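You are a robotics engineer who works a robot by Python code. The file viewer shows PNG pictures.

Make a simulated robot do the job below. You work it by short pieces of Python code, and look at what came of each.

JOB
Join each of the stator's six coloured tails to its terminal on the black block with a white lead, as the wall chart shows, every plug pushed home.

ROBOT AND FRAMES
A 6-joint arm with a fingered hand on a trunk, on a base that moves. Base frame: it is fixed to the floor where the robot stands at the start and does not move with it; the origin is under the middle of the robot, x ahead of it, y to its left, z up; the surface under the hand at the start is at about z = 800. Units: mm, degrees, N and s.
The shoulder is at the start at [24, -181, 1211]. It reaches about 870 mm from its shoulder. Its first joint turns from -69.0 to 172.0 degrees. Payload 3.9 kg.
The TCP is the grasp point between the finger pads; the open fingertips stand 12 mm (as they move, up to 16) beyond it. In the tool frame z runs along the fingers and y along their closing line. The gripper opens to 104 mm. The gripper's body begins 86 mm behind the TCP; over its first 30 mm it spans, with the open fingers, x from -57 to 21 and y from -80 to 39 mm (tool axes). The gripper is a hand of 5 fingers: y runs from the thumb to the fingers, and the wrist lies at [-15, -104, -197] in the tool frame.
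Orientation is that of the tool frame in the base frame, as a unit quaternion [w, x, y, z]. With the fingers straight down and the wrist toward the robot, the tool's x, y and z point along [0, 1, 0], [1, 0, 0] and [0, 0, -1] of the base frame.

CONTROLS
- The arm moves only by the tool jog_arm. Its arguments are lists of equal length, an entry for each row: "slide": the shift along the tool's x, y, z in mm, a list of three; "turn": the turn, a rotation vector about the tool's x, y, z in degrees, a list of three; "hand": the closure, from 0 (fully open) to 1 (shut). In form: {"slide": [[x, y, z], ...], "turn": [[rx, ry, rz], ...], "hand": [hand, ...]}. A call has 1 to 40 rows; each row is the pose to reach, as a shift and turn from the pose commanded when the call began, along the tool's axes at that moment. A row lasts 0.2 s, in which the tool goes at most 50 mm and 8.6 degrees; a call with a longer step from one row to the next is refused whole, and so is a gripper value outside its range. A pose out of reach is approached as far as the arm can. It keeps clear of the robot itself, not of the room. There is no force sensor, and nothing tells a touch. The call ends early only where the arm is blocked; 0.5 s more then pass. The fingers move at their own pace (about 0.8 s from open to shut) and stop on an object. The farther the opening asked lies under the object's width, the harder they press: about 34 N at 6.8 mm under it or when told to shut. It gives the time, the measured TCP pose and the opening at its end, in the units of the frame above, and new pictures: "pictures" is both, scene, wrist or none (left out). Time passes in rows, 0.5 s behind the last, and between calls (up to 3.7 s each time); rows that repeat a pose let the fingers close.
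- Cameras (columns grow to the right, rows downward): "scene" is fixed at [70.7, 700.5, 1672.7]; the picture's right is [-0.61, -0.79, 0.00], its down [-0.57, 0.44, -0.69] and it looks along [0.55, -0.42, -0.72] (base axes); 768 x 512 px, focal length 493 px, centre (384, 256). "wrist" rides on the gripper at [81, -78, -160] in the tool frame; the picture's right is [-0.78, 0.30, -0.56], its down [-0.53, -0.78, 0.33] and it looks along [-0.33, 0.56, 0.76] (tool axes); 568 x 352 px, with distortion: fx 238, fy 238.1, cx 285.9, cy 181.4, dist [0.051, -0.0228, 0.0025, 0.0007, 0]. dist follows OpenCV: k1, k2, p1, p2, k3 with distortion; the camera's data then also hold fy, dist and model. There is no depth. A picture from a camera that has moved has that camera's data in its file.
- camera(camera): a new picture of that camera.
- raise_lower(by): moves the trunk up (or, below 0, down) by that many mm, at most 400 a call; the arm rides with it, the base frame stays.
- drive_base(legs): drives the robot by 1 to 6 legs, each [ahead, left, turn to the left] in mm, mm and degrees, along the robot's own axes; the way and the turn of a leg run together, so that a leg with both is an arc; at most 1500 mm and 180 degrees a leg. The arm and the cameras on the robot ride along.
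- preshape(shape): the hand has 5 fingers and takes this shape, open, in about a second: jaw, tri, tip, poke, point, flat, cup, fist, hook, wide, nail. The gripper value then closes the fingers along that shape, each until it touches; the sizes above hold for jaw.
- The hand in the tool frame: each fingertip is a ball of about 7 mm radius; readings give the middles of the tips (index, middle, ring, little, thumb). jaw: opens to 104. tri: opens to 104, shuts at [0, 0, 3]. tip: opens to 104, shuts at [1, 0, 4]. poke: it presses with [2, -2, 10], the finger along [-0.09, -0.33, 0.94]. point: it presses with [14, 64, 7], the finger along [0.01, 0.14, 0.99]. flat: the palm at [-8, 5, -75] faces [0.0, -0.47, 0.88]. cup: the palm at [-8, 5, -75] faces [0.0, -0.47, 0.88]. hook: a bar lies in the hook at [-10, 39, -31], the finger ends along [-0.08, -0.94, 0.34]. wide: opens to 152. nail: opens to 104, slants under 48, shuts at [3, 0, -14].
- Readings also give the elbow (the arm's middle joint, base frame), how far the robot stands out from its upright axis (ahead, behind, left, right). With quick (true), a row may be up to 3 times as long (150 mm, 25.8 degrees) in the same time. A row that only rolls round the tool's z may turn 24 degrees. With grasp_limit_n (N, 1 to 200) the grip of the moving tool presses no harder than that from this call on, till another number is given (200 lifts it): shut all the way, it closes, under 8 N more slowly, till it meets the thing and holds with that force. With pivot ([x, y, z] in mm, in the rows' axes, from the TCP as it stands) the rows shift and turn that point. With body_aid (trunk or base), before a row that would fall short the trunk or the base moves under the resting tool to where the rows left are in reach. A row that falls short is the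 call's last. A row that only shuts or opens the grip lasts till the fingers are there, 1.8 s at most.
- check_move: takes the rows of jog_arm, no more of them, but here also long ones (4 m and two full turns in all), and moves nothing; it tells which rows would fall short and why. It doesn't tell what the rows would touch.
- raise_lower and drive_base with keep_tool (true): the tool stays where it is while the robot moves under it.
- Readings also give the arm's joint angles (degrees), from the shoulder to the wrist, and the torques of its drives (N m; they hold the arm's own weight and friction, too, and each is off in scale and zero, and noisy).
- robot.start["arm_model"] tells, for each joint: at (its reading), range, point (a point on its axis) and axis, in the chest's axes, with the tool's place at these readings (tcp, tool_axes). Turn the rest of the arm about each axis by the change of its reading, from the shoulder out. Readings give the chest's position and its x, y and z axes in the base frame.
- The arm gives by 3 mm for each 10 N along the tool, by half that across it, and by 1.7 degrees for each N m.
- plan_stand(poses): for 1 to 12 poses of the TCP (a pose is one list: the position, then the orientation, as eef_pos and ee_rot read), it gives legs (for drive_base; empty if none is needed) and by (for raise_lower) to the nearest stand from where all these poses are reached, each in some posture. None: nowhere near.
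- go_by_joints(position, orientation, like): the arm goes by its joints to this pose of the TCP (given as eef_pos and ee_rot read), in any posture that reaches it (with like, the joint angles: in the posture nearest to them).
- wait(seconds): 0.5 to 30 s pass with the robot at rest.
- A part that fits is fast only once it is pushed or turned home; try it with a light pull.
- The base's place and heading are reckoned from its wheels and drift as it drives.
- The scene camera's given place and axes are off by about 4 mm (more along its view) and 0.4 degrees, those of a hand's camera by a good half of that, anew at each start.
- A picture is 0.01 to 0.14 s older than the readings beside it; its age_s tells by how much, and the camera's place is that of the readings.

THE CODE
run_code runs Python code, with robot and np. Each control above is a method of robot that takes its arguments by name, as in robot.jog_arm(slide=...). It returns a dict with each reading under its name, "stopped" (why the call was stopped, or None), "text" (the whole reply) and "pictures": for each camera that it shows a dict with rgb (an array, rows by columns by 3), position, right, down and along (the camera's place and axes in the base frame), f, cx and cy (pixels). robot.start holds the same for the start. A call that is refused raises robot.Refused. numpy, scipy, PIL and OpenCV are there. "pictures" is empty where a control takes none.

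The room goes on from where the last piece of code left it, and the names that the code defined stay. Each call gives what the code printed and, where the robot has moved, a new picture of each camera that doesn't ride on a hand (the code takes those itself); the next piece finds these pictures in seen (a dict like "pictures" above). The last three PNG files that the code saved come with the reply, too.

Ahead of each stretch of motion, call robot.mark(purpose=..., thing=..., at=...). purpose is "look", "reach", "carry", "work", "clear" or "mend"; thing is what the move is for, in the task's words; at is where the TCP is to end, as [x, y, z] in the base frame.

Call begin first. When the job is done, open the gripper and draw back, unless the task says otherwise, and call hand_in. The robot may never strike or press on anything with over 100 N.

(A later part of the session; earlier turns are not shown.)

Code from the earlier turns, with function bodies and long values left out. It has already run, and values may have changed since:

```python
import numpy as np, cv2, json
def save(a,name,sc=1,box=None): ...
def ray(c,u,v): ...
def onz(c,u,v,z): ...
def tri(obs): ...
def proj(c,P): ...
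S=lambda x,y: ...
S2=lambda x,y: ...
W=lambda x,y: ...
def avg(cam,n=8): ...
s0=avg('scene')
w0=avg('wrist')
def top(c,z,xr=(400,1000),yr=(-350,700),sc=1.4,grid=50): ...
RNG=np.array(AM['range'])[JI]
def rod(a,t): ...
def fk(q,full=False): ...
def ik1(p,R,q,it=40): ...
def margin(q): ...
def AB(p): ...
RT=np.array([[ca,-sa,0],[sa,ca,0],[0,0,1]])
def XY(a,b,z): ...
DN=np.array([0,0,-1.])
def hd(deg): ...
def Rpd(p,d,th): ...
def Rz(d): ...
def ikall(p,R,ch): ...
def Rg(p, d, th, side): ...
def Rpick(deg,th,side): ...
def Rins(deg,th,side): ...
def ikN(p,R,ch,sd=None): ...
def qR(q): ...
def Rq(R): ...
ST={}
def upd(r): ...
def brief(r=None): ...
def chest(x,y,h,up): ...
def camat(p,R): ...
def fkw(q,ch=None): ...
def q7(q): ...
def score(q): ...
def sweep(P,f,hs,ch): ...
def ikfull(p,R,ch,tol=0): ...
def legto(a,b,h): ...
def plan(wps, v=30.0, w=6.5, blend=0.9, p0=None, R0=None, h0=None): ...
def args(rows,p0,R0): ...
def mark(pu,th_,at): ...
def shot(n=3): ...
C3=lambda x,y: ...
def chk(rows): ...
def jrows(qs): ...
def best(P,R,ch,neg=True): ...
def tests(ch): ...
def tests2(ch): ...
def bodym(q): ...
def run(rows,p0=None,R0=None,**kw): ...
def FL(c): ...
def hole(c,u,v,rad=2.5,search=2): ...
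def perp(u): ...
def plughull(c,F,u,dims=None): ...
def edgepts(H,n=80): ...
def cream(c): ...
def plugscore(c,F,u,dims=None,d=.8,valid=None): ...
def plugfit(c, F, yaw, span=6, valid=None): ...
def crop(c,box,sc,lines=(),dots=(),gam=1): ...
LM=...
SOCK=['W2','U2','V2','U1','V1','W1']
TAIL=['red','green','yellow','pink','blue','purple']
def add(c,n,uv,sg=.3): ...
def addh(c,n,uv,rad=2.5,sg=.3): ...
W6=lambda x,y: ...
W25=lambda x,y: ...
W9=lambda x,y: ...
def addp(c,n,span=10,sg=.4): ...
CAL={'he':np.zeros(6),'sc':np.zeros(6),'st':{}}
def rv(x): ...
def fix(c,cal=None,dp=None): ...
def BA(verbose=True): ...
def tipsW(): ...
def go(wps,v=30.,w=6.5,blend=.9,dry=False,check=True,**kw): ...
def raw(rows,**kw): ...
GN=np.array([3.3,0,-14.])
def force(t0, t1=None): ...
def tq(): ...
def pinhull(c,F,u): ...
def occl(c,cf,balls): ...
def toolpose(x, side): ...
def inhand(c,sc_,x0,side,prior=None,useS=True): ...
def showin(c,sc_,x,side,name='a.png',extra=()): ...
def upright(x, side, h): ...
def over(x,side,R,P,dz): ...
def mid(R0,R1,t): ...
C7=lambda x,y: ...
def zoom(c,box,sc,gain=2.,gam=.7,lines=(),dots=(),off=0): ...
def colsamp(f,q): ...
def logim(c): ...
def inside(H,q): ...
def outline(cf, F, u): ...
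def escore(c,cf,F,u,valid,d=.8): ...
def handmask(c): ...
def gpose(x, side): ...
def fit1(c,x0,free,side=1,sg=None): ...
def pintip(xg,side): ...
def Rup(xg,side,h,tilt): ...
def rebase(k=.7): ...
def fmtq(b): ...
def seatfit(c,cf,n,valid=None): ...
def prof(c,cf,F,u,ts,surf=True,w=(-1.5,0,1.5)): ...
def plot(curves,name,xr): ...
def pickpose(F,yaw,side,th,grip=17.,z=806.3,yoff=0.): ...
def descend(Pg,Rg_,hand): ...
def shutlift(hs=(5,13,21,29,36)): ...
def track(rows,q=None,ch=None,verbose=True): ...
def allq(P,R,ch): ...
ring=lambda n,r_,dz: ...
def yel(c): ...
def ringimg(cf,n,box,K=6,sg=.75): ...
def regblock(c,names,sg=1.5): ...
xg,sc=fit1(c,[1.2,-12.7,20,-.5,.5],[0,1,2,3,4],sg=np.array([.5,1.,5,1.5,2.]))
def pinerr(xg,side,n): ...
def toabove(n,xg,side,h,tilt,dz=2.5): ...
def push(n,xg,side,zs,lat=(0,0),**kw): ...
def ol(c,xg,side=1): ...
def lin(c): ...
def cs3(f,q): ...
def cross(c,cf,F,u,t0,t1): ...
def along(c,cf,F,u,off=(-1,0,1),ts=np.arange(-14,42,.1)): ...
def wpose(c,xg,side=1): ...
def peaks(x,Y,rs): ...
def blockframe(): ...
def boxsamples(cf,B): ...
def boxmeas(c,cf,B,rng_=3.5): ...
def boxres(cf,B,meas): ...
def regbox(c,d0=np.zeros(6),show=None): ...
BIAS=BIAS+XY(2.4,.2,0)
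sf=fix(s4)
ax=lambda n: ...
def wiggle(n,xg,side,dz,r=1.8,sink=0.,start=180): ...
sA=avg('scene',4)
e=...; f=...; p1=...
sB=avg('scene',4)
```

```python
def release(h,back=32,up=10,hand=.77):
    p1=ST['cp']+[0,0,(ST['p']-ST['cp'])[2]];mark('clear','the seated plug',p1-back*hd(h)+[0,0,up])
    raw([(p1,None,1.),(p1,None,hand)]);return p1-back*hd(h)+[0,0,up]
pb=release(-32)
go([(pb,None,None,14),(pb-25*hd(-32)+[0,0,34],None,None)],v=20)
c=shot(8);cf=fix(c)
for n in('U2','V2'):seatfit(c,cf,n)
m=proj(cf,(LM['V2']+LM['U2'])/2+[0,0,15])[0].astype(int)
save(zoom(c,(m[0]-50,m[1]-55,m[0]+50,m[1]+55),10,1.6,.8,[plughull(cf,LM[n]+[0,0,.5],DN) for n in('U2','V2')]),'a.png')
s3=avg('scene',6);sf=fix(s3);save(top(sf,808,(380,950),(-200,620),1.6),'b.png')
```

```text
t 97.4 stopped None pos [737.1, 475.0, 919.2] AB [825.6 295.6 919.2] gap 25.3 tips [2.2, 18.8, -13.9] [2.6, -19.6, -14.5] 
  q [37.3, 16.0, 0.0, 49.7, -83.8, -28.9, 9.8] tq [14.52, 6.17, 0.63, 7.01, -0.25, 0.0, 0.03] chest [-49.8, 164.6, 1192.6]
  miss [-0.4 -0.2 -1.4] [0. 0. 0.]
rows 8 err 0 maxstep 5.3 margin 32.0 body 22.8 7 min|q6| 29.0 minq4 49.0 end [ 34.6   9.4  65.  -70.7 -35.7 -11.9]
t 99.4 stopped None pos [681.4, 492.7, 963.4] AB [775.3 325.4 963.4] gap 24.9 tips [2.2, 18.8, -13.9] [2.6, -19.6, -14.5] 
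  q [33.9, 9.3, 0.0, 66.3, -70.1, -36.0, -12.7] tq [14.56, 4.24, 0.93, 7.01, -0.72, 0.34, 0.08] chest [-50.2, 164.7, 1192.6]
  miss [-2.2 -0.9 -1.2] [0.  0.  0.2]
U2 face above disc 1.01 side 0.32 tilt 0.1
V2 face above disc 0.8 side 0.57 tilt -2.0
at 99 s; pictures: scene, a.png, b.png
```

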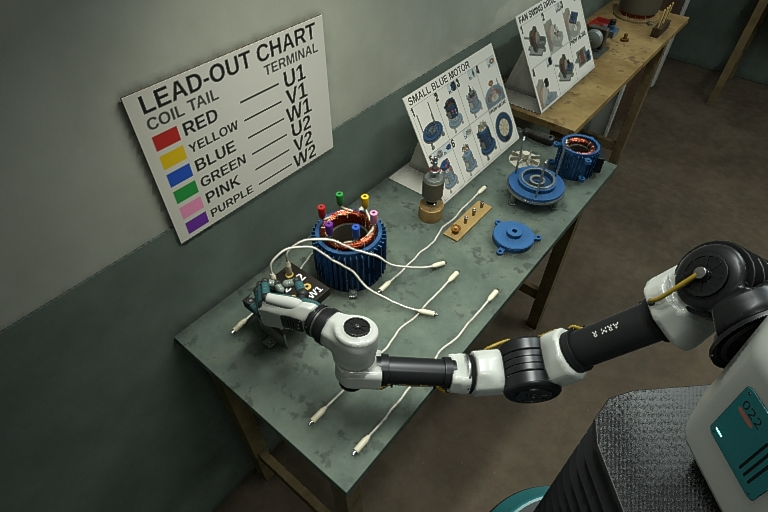

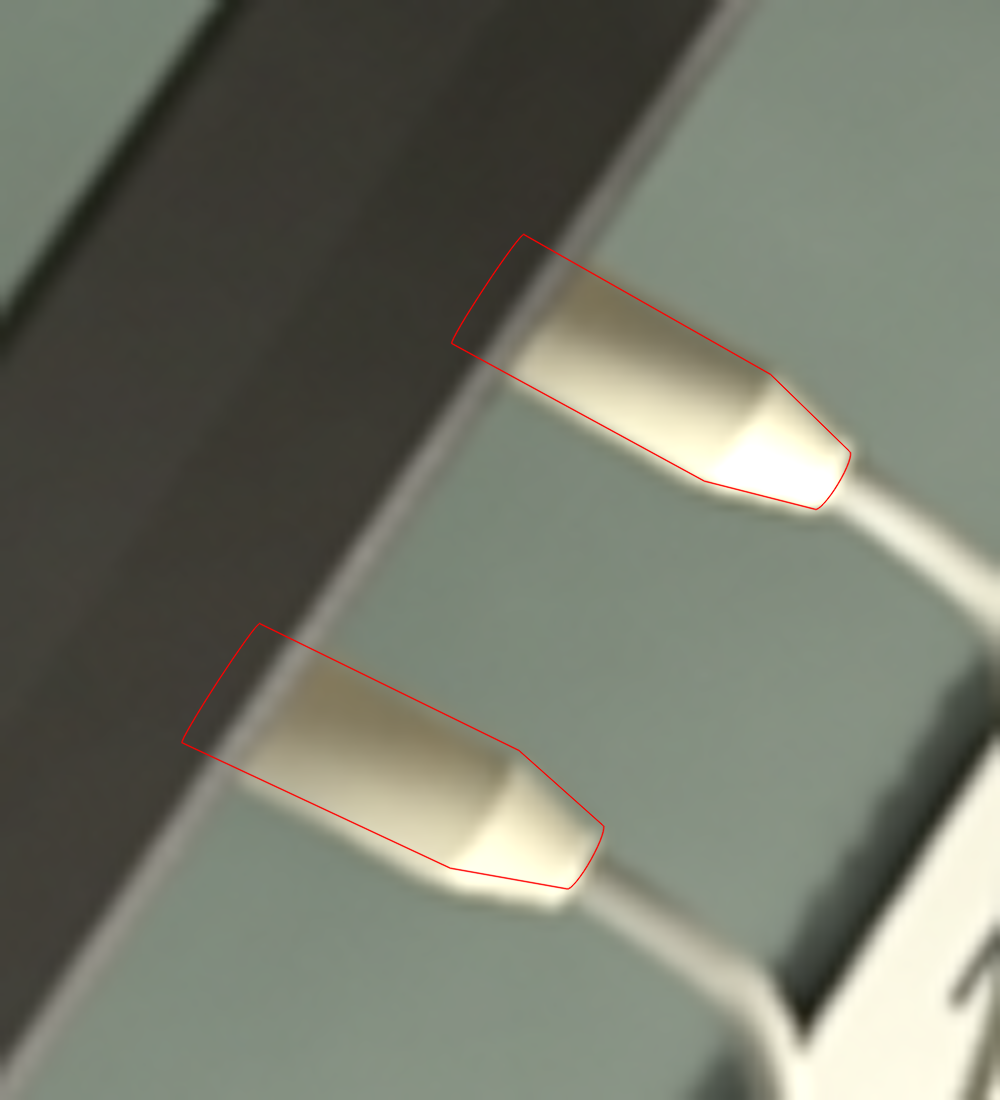

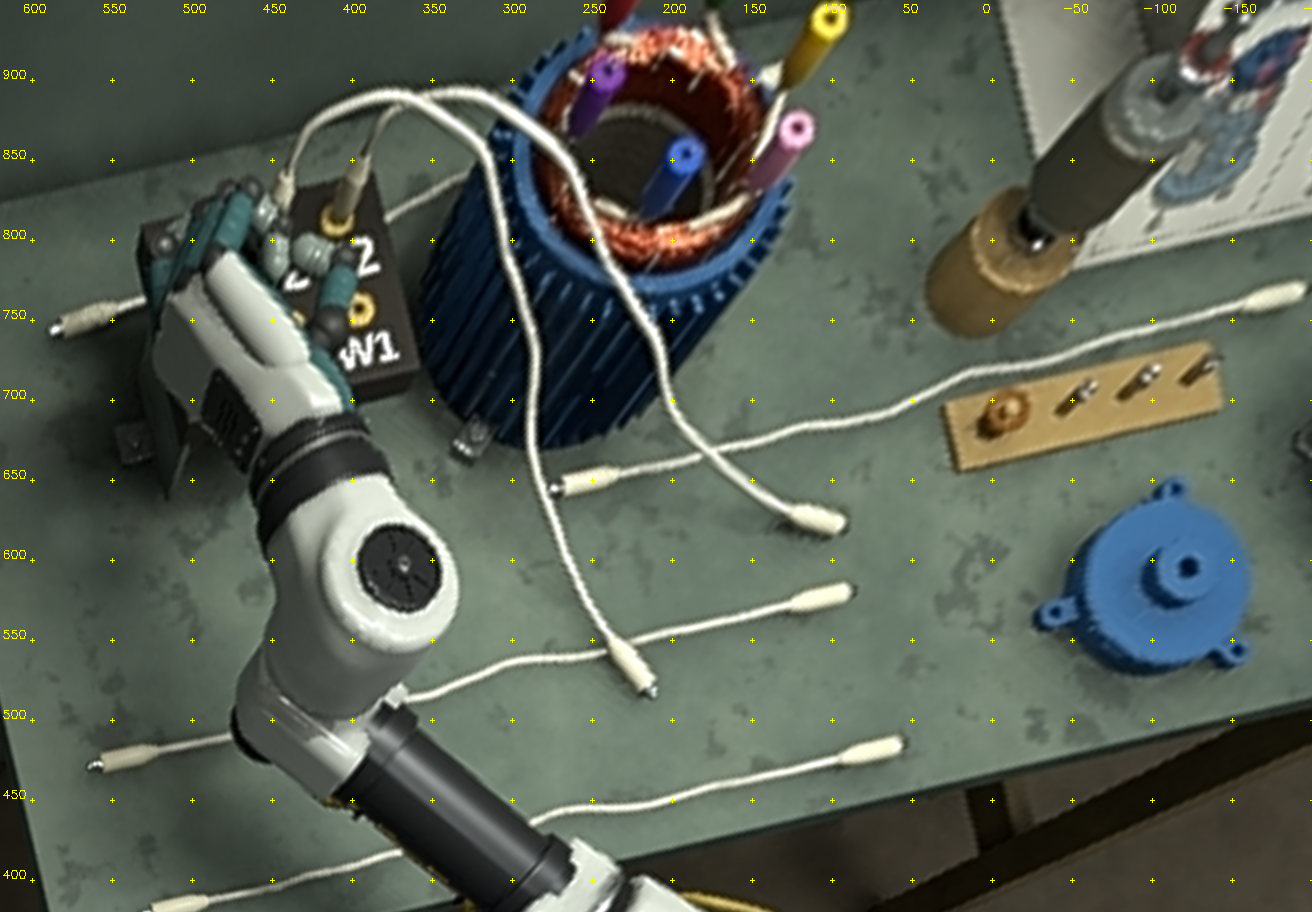

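```python
rebase(.6)
F,yaw,sc=plugfit(sf,np.array([520,216,808.]),-153,span=4);print(AB(F),yaw,sc);FR2,yR2=F,yaw
ch=ST['ch']
for u in(-150,-165):
    for th in(-8,5,15):print(u,th,allq(*pickpose(F,u,1,th,14),ch))
xg0=np.array([0,-9.,16,0,0])
for n in TAIL:print(n,[(h,allq(LM[n]+[0,0,-13]-Rup(xg0,1,h,5)@pintip(xg0,1),Rup(xg0,1,h,5),ch)) for h in(-25,-10,5,20,35)])
# heights of the rotor and stator
print('rotor top',[AB(tri([(fix(s0),432.5+.0,159),(fix(w0),263.5,196.5)])[0])])
save(zoom(w0,(215,180,285,235),12,1.2,.9),'a.png');save(zoom(s0,(405,145,460,230),10,1.2,.9),'b.png')
```

```text
[557.3  91.4 808. ] -156.1648677331246 118.24556
-150 -8 [[-12, 77, 95, 113, -61, -88]]
-150 5 [[7, 61, 86, 98, -89, -78]]
-150 15 [[19, 53, 76, 90, -105, -75]]
-165 -8 []
-165 5 [[-5, 71, 91, 107, -70, -68]]
-165 15 [[9, 61, 81, 100, -89, -64]]
red [(-25, [[20, 42, 78, -26, -26, -21]]), (-10, [[13, 50, 80, -4, -12, -34]]), (5, [[9, 65, 85, 83, -7, -106]]), (20, [[21, 66, 65, 136, -37, -161]]), (35, [[50, 58, 34, 121, -73, -170]])]
green [(-25, [[10, 53, 78, -30, -22, -3]]), (-10, [[2, 76, 71, -138, -3, 128]]), (5, []), (20, [[18, 71, 57, 149, -45, -170]]), (35, [])]
yellow [(-25, []), (-10, []), (5, []), (20, []), (35, [])]
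pink [(-25, []), (-10, []), (5, []), (20, []), (35, [])]
blue [(-25, [[-1, 51, 102, -31, -42, -5]]), (-10, []), (5, []), (20, []), (35, [])]
purple [(-25, [[15, 39, 90, -28, -35, -22]]), (-10, [[6, 51, 90, -20, -18, -16]]), (5, []), (20, []), (35, [[20, 68, 65, 143, -52, -167]])]
rotor top [array([ 756.8, -167.6,  979.8])]
at 99 s; pictures: a.png, b.png
```

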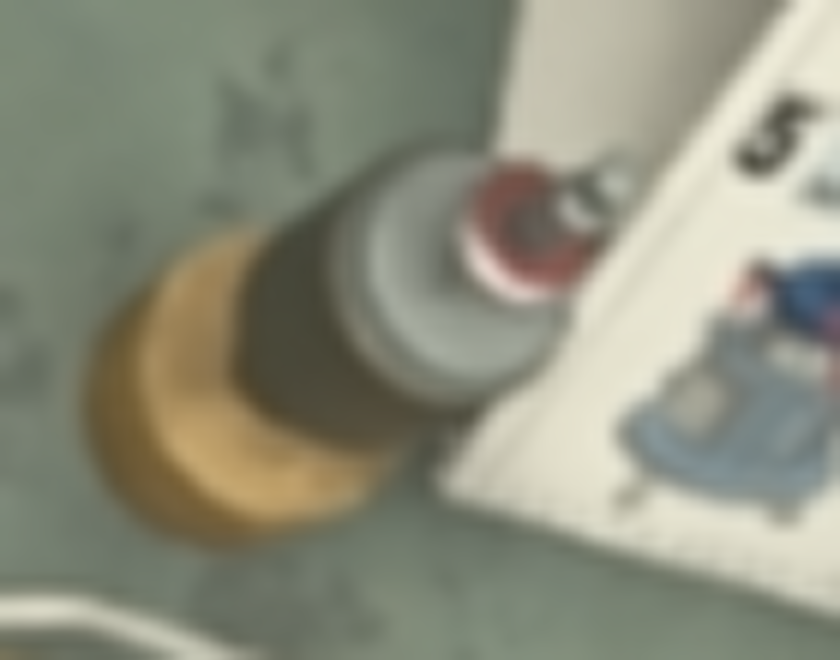

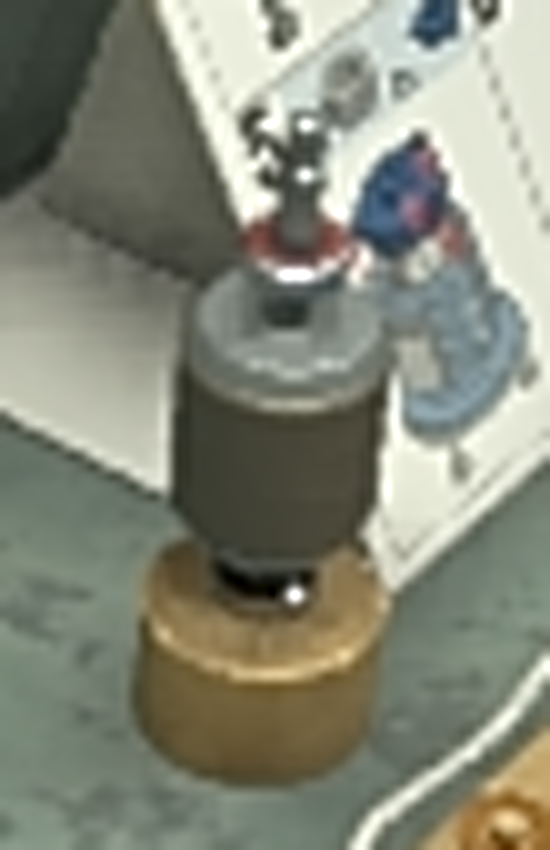

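```python
HS=[('tIP',(3,-38,-17),10),('tprox',(3,-44,-35),10),('tMCP',(4,-49,-55),13),('tmeta',(5,-50,-75),16),('tbase',(5,-48,-95),17),('ttip',(3,-16,-15),7),('itip',(3,13,-13),7),('iDIP',(3,31,-15),8),('imid',(4,39,-26),8),('iPIP',(5,46,-38),9),('iprox',(6,38,-58),10),('iMCP',(9,28,-80),13)]
for x,k in((-9,0),(-26,5),(-42,14)):HS+=[('cDIP',(x,7,-30-k),8),('cmid',(x,20,-31-k),8),('cPIP',(x,32,-31-k),9),('cprox',(x,28,-58-k/2),10),('cMCP',(x-3,25,-80),12),('ctip',(x,-5,-47-k),7)]
for x in(4,-17,-40):HS+=[('palm',(x,10,-93),18),('palm',(x,-20,-108),18)]
HS+=[('flange',(-15,-45,-119),37),('flange2',(-15,-75,-158),40),('wrist',(-15,-104,-197),50),('cam',(85,-84,-169),24),('bracket',(45,-80,-165),18)]
HN=[h[0] for h in HS];HP=np.array([h[1] for h in HS],float);HR=np.array([h[2] for h in HS],float)
FILLED=['V2','U2'];CORDS={}
def sdbox(P,lo,hi):
    d=np.maximum(np.array(lo)-P,P-np.array(hi));return np.linalg.norm(np.maximum(d,0),axis=1)+np.minimum(d.max(1),0)
def sdcyl(P,c,r,z0,z1):
    d=np.stack([np.hypot(P[:,0]-c[0],P[:,1]-c[1])-r,np.maximum(z0-P[:,2],P[:,2]-z1)],1);return np.linalg.norm(np.maximum(d,0),axis=1)+np.minimum(d.max(1),0)
def obst(P):
    P=P@RT;o={};sc_=AB(np.mean([LM[n] for n in TAIL],0));bo=AB(np.mean([LM[n] for n in SOCK],0))
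    o['bench']=sdbox(P,(462,-715,700),(950,483,802));o['wall']=946-P[:,0]
    o['block']=np.minimum(sdbox(P,bo+[-65,-67,-24],bo+[49,67,-1]),sdbox(P,bo+[-55,-55,-100],bo+[40,55,-20]))
    o['stator']=np.minimum(sdcyl(P,sc_,83,800,930),sdcyl(P,sc_,66,900,950))
    for n in TAIL:o[n]=sdcyl(P,AB(LM[n]),10,940,985)
    for n in FILLED:o['plug '+n]=sdcyl(P,AB(LM[n]),5.5,LM[n][2],LM[n][2]+45)
    o['rotor']=np.minimum(sdcyl(P,(757,-168),36,800,935),sdcyl(P,(757,-168),15,800,988))
    o['placard']=np.maximum((755+.3*(P[:,2]-803)-P[:,0])*.96,np.maximum(P[:,1]+210,P[:,2]-1080))
    o['parts']=np.minimum(np.minimum(sdbox(P,(640,-300,800),(695,-125,835)),sdcyl(P,(560,-245),70,800,845)),sdcyl(P,(620,-460),95,800,1010))
    for n,C in CORDS.items():o['cord '+n]=np.linalg.norm(P[:,None]-C[None],axis=2).min(1)-2.5
    return o
def clear(q,ch=None,pr=None):
    ch=ch or ST['ch'];p,R,pts,axs=fk(q,True);pts=pts@ch[1].T+ch[0];p,R=(ch[0]+ch[1]@p,ch[1]@R) if pr is None else pr
    V=HP[HN.index('wrist')]@R.T+p;Wp=V-62*(ch[1]@axs[4]);E=pts[2]
    P=np.vstack([HP@R.T+p,[Wp]+[Wp+(E-Wp)*t for t in(.2,.4,.6,.8)]+[E]]);rr=np.r_[HR,50,42,42,48,55,68];nm=HN+['W','fore','fore','fore','fore','elbow']
    return {k:(float((d-rr).min()),nm[int((d-rr).argmin())]) for k,d in obst(P).items()}
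def report(rows,Q,lim=22,ch=None):
    o={}
    for i,((p,R,h),q) in enumerate(zip(rows,Q)):
        for k,(d,n) in clear(q,ch,(p,R)).items():
            if d<lim and(k not in o or d<o[k][0]):o[k]=(round(d),n,i)
    print('  near:',o);return o
def solve(P,R,seed,ch=None):
    ch=ch or ST['ch'];q,e=ik1(ch[1].T@(P-ch[0]),ch[1].T@R,seed,80)
    if e>.5:print('IK fail',e)
    return q
def jmidR(R0,q0,R1,q1,t):
    # orientation on the joint-space line between two postures
    return fkw(q0+(q1-q0)*t)[1]
def go(wps,v=30.,w=6.5,blend=.9,dry=False,check=True,**kw):
    p0,R0=ST['cp'],ST['cR']
    rows=plan(wps,v,w,blend,p0=p0,R0=R0);Q,ok=track(rows);o=report(rows,Q)
    rr=rows if len(rows)<=40 else rows[1::2]+rows[-1:]
    short=False
    if check or dry:
        tx=robot.check_move(**args(rr,p0,R0))['text'];short='would fall short:' in tx
        if short:print(tx)
    if dry:return rows,Q
    if short or not ok:raise RuntimeError('path not ok')
    return run(rows,p0,R0,**kw)
uR=-163;Pg,Rg_=pickpose(FR2+14*(hd(uR)-hd(yR2)),uR,1,8,14)
qa=ST['q'].copy();qb=solve(Pg+[0,0,60],Rg_,[5,63,88,100,-85,-72]);print(qb)
for t in(.25,.5,.75):print(AB(fkw(qa+(qb-qa)*t)[0]))
wps=[(XY(690,315,985),fkw(qa+(qb-qa)*.2)[1],.79),(XY(615,250,970),fkw(qa+(qb-qa)*.45)[1],.79),(XY(575,160,920),fkw(qa+(qb-qa)*.75)[1],.79),(Pg+[0,0,60],Rg_,.79),(Pg+[0,0,16],None,None,15)]
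rows,Q=go(wps,dry=True);print(Q[::3].round())
```

```text
[ -3.4  79.1  92.5 115.9 -73.  -65.8]
[806.1 157.8 862.9]
[780.3  74.1 804.2]
[700.4  65.5 798.8]
rows 23 err 43.7 maxstep 42.8 margin 10.0 body 13.3 4 min|q6| 36.0 minq4 66.0 end [  0.5  68.9  89.  106.  -77.5 -66.7]
  near: {'bench': (12, 'itip', 22)}
would fall short: row 13, 14, 15, 16, 17, 18, 19, 20, 21, 22, 23 (row 13: the arm can't take that pose from this posture; short by 10.0 mm and 3.0 degrees; another posture of the arm reaches the last pose; with body_aid the robot looks for a place from which the rows are in reach)
fingertips at the last pose, as now bent (base frame): [[525.0, 241.0, 822.0], [549.0, 229.0, 854.0], [567.0, 235.0, 859.0], [577.0, 240.0, 864.0], [545.0, 207.0, 823.0]]
[[  34.    9.   66.  -70.  -36.  -13.]
 [  32.    1.   88.  -48.  -60.  -38.]
 [  30.    4.  108.  -28.  -87.  -48.]
 [  23.   24.  122.    8. -105.  -36.]
 [ -17.  100.  127.   66.  -45.    3.]
 [ -17.  100.  115.  102.  -40.  -34.]
 [  -4.   79.   93.  115.  -72.  -65.]
 [   0.   69.   89.  106.  -77.  -67.]]
at 99 s; pictures: scene
```

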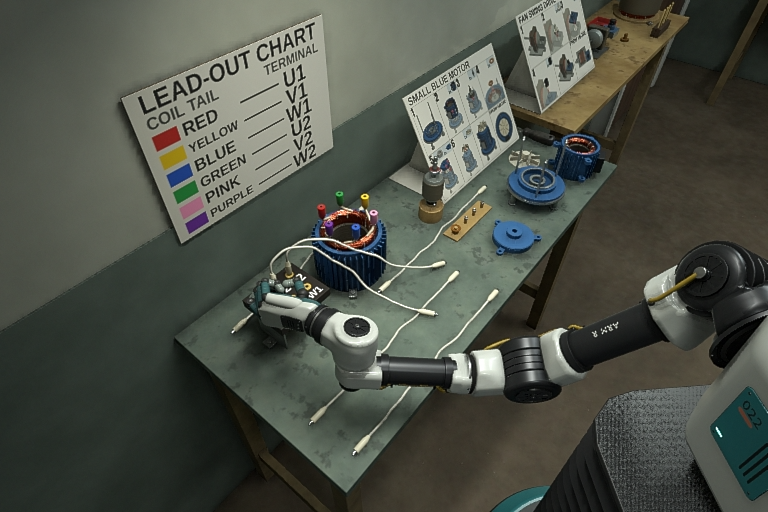

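```python
import inspect,types
g=globals()
fs=[k for k,v in g.items() if isinstance(v,types.FunctionType)]
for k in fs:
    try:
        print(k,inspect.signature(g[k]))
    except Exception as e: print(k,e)
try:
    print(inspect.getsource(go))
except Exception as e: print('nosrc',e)
c=robot.camera(camera='scene')
print(c.keys())
```

```text
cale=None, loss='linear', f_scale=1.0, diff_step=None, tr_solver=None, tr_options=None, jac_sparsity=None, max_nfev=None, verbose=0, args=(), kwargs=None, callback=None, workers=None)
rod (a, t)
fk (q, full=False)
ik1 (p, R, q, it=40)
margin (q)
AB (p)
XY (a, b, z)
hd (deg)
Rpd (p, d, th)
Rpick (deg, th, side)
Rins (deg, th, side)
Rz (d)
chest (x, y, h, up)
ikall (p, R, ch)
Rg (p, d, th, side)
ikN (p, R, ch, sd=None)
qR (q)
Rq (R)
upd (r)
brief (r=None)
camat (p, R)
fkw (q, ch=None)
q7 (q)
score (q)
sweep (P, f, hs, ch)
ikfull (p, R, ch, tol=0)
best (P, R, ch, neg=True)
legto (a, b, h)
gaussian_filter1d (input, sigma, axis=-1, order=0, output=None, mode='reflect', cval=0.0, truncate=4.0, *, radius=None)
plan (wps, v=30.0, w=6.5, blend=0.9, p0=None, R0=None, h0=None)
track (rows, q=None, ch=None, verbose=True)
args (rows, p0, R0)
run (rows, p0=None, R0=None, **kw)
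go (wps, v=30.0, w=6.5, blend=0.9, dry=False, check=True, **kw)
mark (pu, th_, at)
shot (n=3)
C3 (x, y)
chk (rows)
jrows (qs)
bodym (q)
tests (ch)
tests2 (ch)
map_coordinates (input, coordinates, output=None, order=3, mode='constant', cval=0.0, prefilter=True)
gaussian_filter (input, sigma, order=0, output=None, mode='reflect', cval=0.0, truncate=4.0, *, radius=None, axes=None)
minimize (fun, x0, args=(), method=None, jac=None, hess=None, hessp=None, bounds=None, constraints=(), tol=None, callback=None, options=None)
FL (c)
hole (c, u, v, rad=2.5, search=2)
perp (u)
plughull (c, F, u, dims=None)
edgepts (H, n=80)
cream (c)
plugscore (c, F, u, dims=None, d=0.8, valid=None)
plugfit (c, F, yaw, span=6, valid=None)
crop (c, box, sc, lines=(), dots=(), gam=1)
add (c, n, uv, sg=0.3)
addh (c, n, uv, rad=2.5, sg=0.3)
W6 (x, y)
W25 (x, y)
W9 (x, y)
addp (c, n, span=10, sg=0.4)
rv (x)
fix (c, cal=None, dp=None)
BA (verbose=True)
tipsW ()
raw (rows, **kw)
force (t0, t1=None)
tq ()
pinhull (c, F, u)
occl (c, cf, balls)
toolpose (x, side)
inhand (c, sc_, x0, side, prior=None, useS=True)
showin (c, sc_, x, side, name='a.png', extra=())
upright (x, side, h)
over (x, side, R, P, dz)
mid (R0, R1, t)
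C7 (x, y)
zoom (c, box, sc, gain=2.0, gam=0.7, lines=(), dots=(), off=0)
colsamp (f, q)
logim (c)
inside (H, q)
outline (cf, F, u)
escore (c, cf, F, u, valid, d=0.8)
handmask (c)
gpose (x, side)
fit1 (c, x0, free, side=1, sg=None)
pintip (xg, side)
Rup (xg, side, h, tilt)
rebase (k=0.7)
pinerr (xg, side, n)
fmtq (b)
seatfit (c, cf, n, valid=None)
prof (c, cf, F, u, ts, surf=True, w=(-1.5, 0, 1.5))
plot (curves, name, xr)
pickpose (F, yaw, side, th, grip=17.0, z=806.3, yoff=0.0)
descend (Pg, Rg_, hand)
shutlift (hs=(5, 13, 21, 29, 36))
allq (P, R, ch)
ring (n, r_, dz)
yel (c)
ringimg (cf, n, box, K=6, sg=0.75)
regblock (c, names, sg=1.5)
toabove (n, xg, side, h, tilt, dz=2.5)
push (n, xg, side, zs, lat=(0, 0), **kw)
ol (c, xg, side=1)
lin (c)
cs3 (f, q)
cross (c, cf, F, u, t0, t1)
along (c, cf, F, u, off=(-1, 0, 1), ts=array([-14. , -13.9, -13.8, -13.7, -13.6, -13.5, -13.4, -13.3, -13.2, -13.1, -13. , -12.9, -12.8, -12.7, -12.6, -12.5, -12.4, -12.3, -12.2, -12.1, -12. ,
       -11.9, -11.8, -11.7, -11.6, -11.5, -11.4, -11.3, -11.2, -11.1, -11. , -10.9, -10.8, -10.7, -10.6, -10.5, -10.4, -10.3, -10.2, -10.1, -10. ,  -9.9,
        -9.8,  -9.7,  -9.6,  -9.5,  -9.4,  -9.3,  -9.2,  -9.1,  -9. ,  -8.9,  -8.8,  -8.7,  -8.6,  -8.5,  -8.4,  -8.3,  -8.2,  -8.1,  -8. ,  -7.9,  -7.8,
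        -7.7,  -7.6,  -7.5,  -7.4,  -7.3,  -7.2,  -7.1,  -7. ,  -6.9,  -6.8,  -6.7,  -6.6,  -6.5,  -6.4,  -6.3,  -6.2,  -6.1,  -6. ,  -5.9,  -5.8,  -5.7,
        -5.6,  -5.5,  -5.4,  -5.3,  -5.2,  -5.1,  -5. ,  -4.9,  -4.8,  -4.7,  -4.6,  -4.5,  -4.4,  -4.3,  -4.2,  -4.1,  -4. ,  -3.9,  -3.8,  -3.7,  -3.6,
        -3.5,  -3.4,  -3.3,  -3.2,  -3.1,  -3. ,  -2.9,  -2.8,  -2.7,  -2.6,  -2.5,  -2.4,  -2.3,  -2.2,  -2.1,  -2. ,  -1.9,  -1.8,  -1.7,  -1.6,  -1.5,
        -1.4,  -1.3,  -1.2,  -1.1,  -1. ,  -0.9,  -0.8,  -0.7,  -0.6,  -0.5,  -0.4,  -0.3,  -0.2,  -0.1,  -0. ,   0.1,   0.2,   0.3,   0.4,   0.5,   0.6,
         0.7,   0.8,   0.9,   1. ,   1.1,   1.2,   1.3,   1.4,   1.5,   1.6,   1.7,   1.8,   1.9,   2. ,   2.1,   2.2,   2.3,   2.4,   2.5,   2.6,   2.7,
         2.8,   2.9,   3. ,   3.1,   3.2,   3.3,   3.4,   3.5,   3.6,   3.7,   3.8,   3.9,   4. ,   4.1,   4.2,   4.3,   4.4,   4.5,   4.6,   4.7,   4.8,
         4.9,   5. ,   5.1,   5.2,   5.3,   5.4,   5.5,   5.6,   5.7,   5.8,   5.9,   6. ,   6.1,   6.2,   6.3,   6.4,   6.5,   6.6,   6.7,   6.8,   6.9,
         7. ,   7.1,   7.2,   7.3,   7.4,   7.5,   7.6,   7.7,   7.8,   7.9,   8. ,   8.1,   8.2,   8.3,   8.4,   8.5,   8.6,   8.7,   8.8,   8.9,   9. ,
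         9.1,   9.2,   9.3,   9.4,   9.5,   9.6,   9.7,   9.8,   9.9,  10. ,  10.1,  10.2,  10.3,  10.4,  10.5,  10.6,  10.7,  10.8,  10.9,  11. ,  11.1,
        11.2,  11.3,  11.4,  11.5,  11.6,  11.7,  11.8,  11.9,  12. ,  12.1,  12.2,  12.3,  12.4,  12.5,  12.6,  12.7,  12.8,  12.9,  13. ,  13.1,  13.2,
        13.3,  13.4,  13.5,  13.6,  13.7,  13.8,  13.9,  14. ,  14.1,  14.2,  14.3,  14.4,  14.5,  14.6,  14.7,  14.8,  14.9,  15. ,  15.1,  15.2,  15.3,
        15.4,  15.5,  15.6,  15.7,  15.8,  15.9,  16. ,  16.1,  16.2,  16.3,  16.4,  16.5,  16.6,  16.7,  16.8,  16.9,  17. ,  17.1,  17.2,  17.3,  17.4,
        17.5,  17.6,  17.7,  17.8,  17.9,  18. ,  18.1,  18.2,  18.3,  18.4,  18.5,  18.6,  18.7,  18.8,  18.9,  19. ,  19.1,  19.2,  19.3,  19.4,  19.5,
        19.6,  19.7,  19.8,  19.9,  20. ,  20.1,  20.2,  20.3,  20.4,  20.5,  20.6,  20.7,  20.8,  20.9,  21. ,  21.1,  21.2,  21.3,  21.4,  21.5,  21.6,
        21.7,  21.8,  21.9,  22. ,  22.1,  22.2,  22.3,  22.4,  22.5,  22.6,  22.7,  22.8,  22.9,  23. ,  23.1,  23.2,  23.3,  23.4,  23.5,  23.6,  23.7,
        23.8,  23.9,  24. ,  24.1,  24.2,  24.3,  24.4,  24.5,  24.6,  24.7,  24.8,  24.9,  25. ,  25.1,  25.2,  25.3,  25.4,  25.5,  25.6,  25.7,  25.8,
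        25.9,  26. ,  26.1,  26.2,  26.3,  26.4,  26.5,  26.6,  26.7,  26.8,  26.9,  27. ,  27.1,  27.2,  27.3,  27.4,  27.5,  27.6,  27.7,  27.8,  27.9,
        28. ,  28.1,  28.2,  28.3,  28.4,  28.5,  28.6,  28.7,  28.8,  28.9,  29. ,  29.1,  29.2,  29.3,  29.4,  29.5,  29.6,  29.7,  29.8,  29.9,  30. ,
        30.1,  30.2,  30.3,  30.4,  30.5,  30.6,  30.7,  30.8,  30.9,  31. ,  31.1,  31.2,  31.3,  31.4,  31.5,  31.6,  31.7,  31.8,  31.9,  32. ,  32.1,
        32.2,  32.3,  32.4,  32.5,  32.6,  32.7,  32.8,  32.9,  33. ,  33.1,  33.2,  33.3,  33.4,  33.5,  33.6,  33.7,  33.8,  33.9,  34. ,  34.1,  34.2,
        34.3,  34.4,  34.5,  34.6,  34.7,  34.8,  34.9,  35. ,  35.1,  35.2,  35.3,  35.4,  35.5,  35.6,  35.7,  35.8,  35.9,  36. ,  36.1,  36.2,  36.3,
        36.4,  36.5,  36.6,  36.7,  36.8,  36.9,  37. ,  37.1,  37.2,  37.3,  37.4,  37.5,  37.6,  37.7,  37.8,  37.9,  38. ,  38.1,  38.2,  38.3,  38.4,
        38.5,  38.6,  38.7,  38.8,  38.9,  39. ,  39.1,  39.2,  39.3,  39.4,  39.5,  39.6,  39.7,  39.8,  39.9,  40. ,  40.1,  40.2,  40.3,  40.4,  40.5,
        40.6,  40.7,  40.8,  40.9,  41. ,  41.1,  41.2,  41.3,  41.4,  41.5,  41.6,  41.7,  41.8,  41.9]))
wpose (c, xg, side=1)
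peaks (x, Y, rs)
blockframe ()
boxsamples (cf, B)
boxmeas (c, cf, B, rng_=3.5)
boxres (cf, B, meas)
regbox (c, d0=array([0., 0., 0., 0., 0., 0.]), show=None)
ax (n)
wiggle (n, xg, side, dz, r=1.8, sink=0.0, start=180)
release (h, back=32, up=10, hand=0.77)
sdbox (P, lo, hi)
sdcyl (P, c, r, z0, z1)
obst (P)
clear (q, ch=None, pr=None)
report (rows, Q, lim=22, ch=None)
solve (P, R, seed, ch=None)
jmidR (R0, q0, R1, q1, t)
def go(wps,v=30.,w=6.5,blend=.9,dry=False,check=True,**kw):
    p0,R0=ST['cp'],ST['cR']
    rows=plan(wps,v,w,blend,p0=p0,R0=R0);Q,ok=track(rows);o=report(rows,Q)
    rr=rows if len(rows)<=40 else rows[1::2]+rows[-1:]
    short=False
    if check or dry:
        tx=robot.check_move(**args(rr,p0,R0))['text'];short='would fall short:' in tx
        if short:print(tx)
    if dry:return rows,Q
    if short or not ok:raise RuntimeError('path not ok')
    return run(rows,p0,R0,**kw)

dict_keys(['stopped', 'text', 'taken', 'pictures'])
at 99 s; pictures: none, as the robot has not moved
```

```python
print({k:AB(v).round(1) for k,v in LM.items()})
print(CAL); print(CORDS); print(GN); print(BIAS)
```

```text
{'W2': array([815. , 342.4, 900.3]), 'U2': array([815.2, 302.4, 900.3]), 'V2': array([815.3, 262.4, 900.3]), 'U1': array([763.1, 342.2, 900.3]), 'V1': array([763.3, 302.2, 900.3]), 'W1': array([763.4, 262.2, 900.3]), 'red': array([841.1, 131. , 985.1]), 'green': array([841.1,  74.2, 985.1]), 'yellow': array([791.9,  45.7, 985.1]), 'pink': array([742.6,  74.1, 985.1]), 'blue': array([742.5, 130.9, 985.1]), 'purple': array([791.9, 159.4, 985.1]), 'L4': array([622.3, 384.4, 808. ]), 'L3': array([584.9, 416.9, 807.9]), 'L2': array([543.9, 406.5, 808. ]), 'L1': array([488.8, 407.9, 808. ]), 'R4': array([636.9, -58.7, 808. ]), 'R3': array([586. , -26.4, 808. ]),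 'R2': array([546. , -36.9, 808. ]), 'R1': array([485.5, -34.9, 808. ]), 'R5': array([ 705. , -343.4,  808. ]), 'L5': array([690.3,  97.5, 808.1]), 'L6': array([860.2, 379.5, 808. ])}
{'he': array([ 1.3, -0.3, -1.7, -0.4, -0. , -0.2]), 'sc': array([-0.9,  0.6,  0.4, -0.2,  0.2, -0.1]), 'st': {0: array([ 2.7,  1.5, -0.1]), 1: array([ 2.1, -0.3, -0.1]), 2: array([ 3.4,  0.2, -0.1])}}
{}
[  3.3   0.  -14. ]
[ 1.7 -1.   0. ]
at 99 s; pictures: none, as the robot has not moved
```

```python
s=avg('scene',8);sf=fix(s)
save(s['rgb'],'a.png',sc=1.6)
def topb(c,z,ar=(440,960),br=(-420,500),sc=1.4,grid=50,gain=1.0):
    aa=np.arange(ar[1],ar[0],-1/sc);bb=np.arange(br[1],br[0],-1/sc);B,A=np.meshgrid(bb,aa)
    P=np.stack([A.ravel(),B.ravel(),np.full(A.size,z)],1)@RT.T
    uv=proj(c,P).astype(np.float32);im=cv2.remap(FL(c).astype(np.float32),uv[:,0].reshape(A.shape),uv[:,1].reshape(A.shape),cv2.INTER_CUBIC)
    im=np.clip(im*gain,0,255).astype(np.uint8).copy()
    if grid:
        for a in range(int(np.ceil(ar[0]/grid)*grid),int(ar[1]),grid):
            r=int(round((ar[1]-a)*sc));cv2.putText(im,str(a),(2,r-2),0,.4,(255,255,0))
            for b in range(int(np.ceil(br[0]/grid)*grid),int(br[1]),grid):
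                cv2.drawMarker(im,(int(round((br[1]-b)*sc)),r),(255,255,0),cv2.MARKER_CROSS,5)
        for b in range(int(np.ceil(br[0]/grid)*grid),int(br[1]),grid):
            cv2.putText(im,str(b),(int(round((br[1]-b)*sc))-10,12),0,.4,(255,255,0))
    return im
save(topb(sf,806),'b.png')
k=shot(3);save(k['rgb'],'c.png',sc=2)
print(RNG)
```

```text
[[ -66.  170.]
 [ -23.  147.]
 [   2.  144.]
 [-164.  164.]
 [-115.  115.]
 [-172.  172.]]
at 99 s; pictures: a.png, b.png, c.png
```

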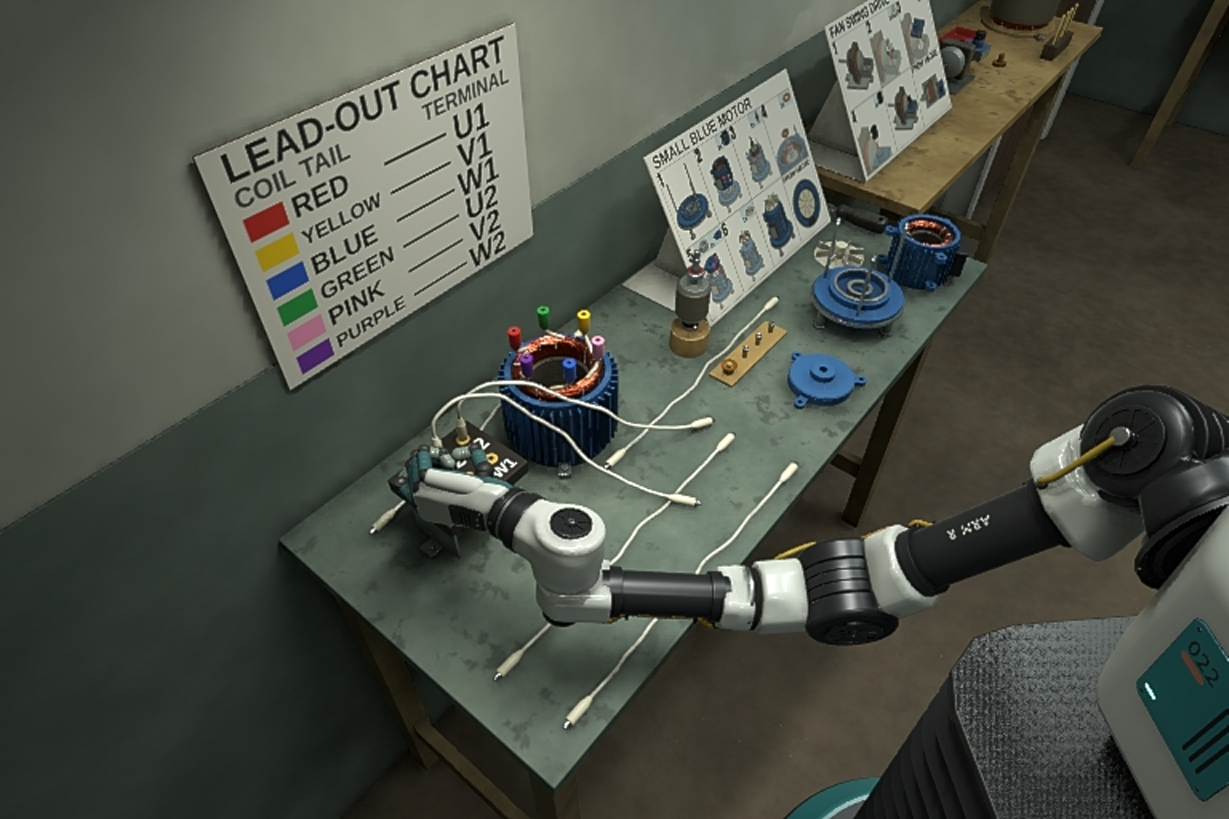

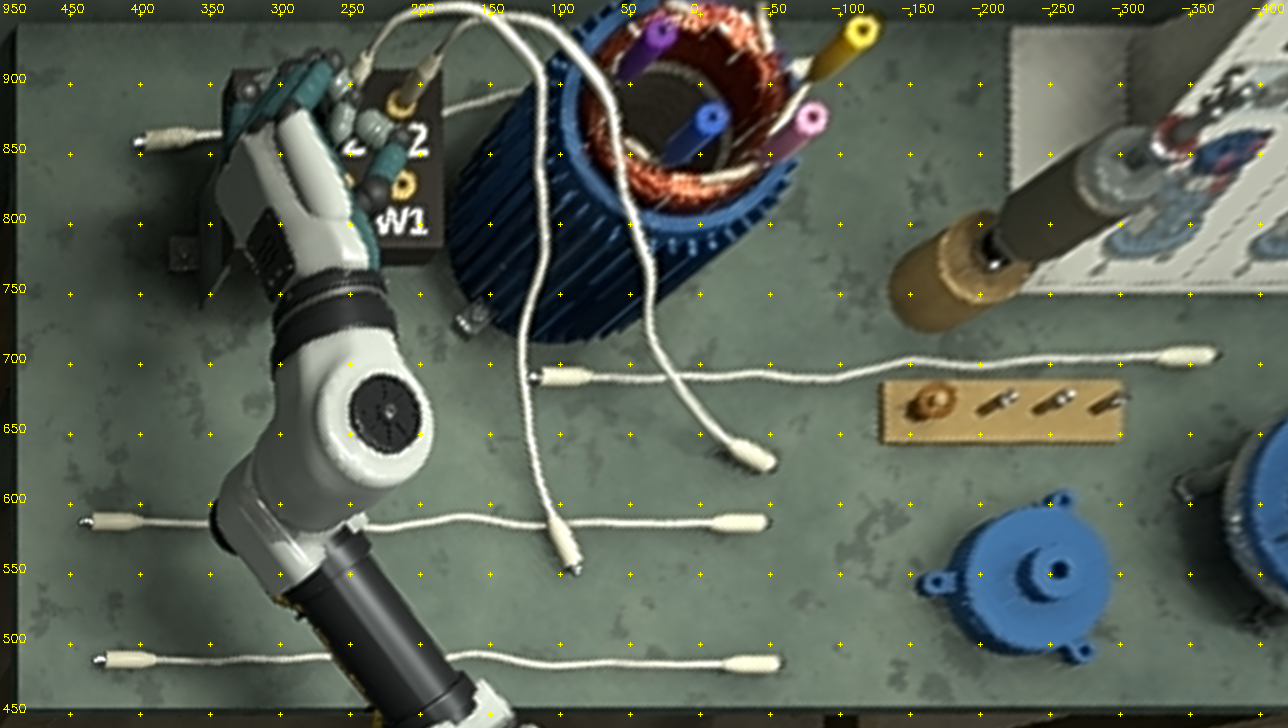

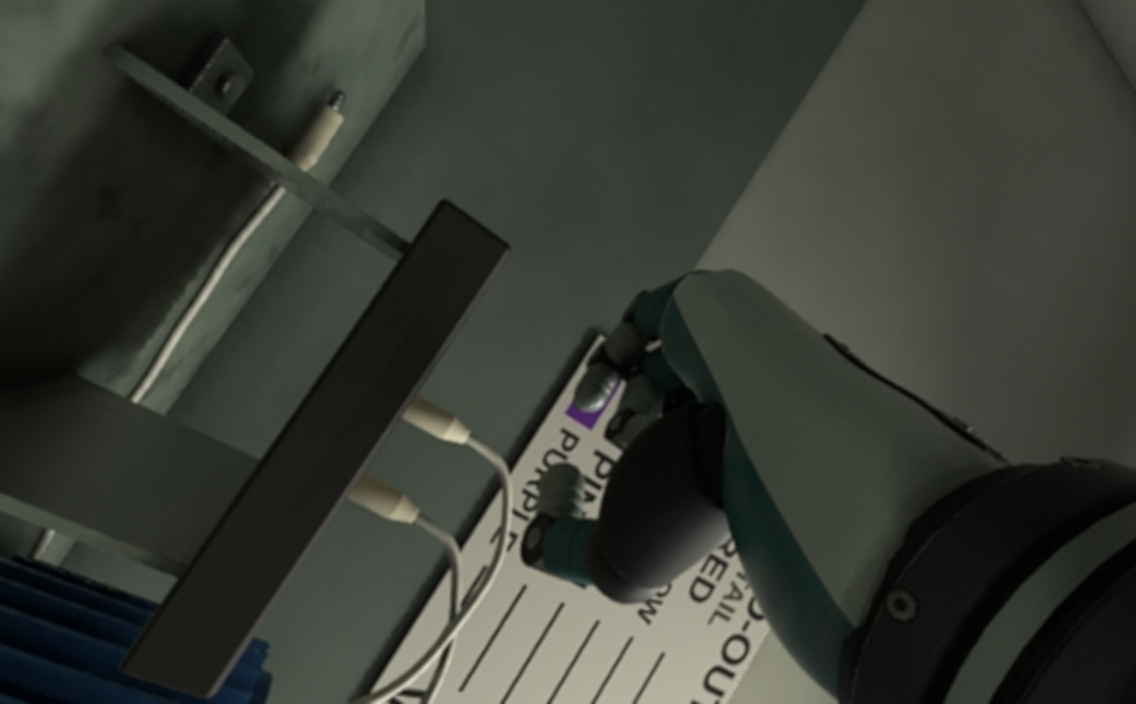

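```python
def onplane(c,uvs,A,B):
    A=XY(A[0],A[1],0);B=XY(B[0],B[1],0);n=np.cross(B-A,[0,0,1]);o=[]
    for u,v in uvs:
        p,d=ray(c,u,v);o.append(AB(p+d*((A-p)@n)/(d@n)))
    return np.array(o)
def dens(C,step=6):
    C=np.array(C,float);s_=np.r_[0,np.cumsum(np.linalg.norm(np.diff(C,axis=0),axis=1))];t=np.arange(0,s_[-1],step);return np.stack([np.interp(t,s_,C[:,k]) for k in range(3)],1)
cU=onplane(sf,np.array([(436,440),(433,425),(445,405),(465,396),(490,396),(520,405),(550,425),(575,447),(600,466),(630,483),(660,494)])/1.6,(815,302),(590,106))
cV=onplane(sf,np.array([(461,420),(460,405),(475,390),(500,382),(530,385),(560,396),(590,407),(620,421),(650,427),(690,426)])/1.6,(815,262),(648,-22))
print(cU.round(),cV.round())
CORDS['U2']=dens(cU[:9]);CORDS['V2']=dens(cV)
print(HN,HP,HR)
print(AB(FR2),yR2)
for h in(-40,-35,-30,-25,-20,-15,-10):
    xg=[-1,-9,15,0,0];R=Rup(xg,1,h,2);P=LM['green']+[0,0,-10]-R@pintip(xg,1)
    b=best(P,R,ST['ch'])
    if b[1] is not None:
        cl=clear(b[1],None,(P,R));print(h,b[0],b[1].round(),{k:(round(v[0]),v[1]) for k,v in cl.items() if v[0]<25})
    else: print(h,None)
```

```text
[[ 815.  302.  931.]
 [ 814.  301.  959.]
 [ 799.  288.  994.]
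 [ 780.  271. 1008.]
 [ 758.  252. 1008.]
 [ 732.  230.  991.]
 [ 706.  207.  955.]
 [ 684.  188.  913.]
 [ 660.  167.  874.]
 [ 630.  141.  837.]
 [ 599.  114.  811.]] [[814. 260. 934.]
 [812. 258. 961.]
 [802. 239. 980.]
 [785. 211. 983.]
 [766. 179. 965.]
 [747. 146. 932.]
 [726. 110. 896.]
 [704.  72. 852.]
 [680.  32. 822.]
 [647. -24. 800.]]
['tIP', 'tprox', 'tMCP', 'tmeta', 'tbase', 'ttip', 'itip', 'iDIP', 'imid', 'iPIP', 'iprox', 'iMCP', 'cDIP', 'cmid', 'cPIP', 'cprox', 'cMCP', 'ctip', 'cDIP', 'cmid', 'cPIP', 'cprox', 'cMCP', 'ctip', 'cDIP', 'cmid', 'cPIP', 'cprox', 'cMCP', 'ctip', 'palm', 'palm', 'palm', 'palm', 'palm', 'palm', 'flange', 'flange2', 'wrist', 'cam', 'bracket'] [[   3.   -38.   -17. ]
 [   3.   -44.   -35. ]
 [   4.   -49.   -55. ]
 [   5.   -50.   -75. ]
 [   5.   -48.   -95. ]
 [   3.   -16.   -15. ]
 [   3.    13.   -13. ]
 [   3.    31.   -15. ]
 [   4.    39.   -26. ]
 [   5.    46.   -38. ]
 [   6.    38.   -58. ]
 [   9.    28.   -80. ]
 [  -9.     7.   -30. ]
 [  -9.    20.   -31. ]
 [  -9.    32.   -31. ]
 [  -9.    28.   -58. ]
 [ -12.    25.   -80. ]
 [  -9.    -5.   -47. ]
 [ -26.     7.   -35. ]
 [ -26.    20.   -36. ]
 [ -26.    32.   -36. ]
 [ -26.    28.   -60.5]
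 [ -29.    25.   -80. ]
 [ -26.    -5.   -52. ]
 [ -42.     7.   -44. ]
 [ -42.    20.   -45. ]
 [ -42.    32.   -45. ]
 [ -42.    28.   -65. ]
 [ -45.    25.   -80. ]
 [ -42.    -5.   -61. ]
 [   4.    10.   -93. ]
 [   4.   -20.  -108. ]
 [ -17.    10.   -93. ]
 [ -17.   -20.  -108. ]
 [ -40.    10.   -93. ]
 [ -40.   -20.  -108. ]
 [ -15.   -45.  -119. ]
 [ -15.   -75.  -158. ]
 [ -15.  -104.  -197. ]
 [  85.   -84.  -169. ]
 [  45.   -80.  -165. ]] [10. 10. 13. 16. 17.  7.  7.  8.  8.  9. 10. 13.  8.  8.  9. 10. 12.  7.  8.  8.  9. 10. 12.  7.  8.  8.  9. 10. 12.  7. 18. 18. 18. 18. 18. 18. 37. 40. 50.
 24. 18.]
[557.3  91.4 808. ] -156.1648677331246
-40 28 [ 20.  43.  74. -41. -37.  -8.] {'stator': (22, 'cam'), 'red': (4, 'iprox'), 'green': (9, 'itip'), 'yellow': (6, 'tprox'), 'pink': (1, 'tmeta'), 'blue': (0, 'palm'), 'purple': (4, 'iMCP')}
-35 24 [ 17.  46.  76. -39. -32.  -6.] {'stator': (24, 'cam'), 'red': (5, 'iPIP'), 'green': (9, 'itip'), 'yellow': (6, 'tprox'), 'pink': (-1, 'tbase'), 'blue': (1, 'palm'), 'purple': (4, 'iMCP')}
-30 18 [ 13.  49.  76. -38. -27.  -2.] {'red': (5, 'iPIP'), 'green': (9, 'itip'), 'yellow': (4, 'tMCP'), 'pink': (-1, 'tbase'), 'blue': (5, 'palm'), 'purple': (6, 'iMCP')}
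-25 12 [ 10.  53.  76. -40. -21.   5.] {'red': (5, 'iPIP'), 'green': (9, 'itip'), 'yellow': (3, 'tMCP'), 'pink': (-1, 'tbase'), 'blue': (8, 'palm'), 'purple': (10, 'iMCP')}
-20 5 [  6.  58.  73. -52. -14.  22.] {'red': (5, 'iPIP'), 'green': (9, 'itip'), 'yellow': (3, 'tMCP'), 'pink': (0, 'tbase'), 'blue': (8, 'palm'), 'purple': (14, 'iMCP')}
-15 0 [  3.  67.  69. -91.  -8.  71.] {'red': (6, 'iPIP'), 'green': (9, 'itip'), 'yellow': (3, 'tMCP'), 'pink': (0, 'palm'), 'blue': (10, 'palm'), 'purple': (20, 'iMCP')}
-10 None
at 99 s; pictures: none, as the robot has not moved
```

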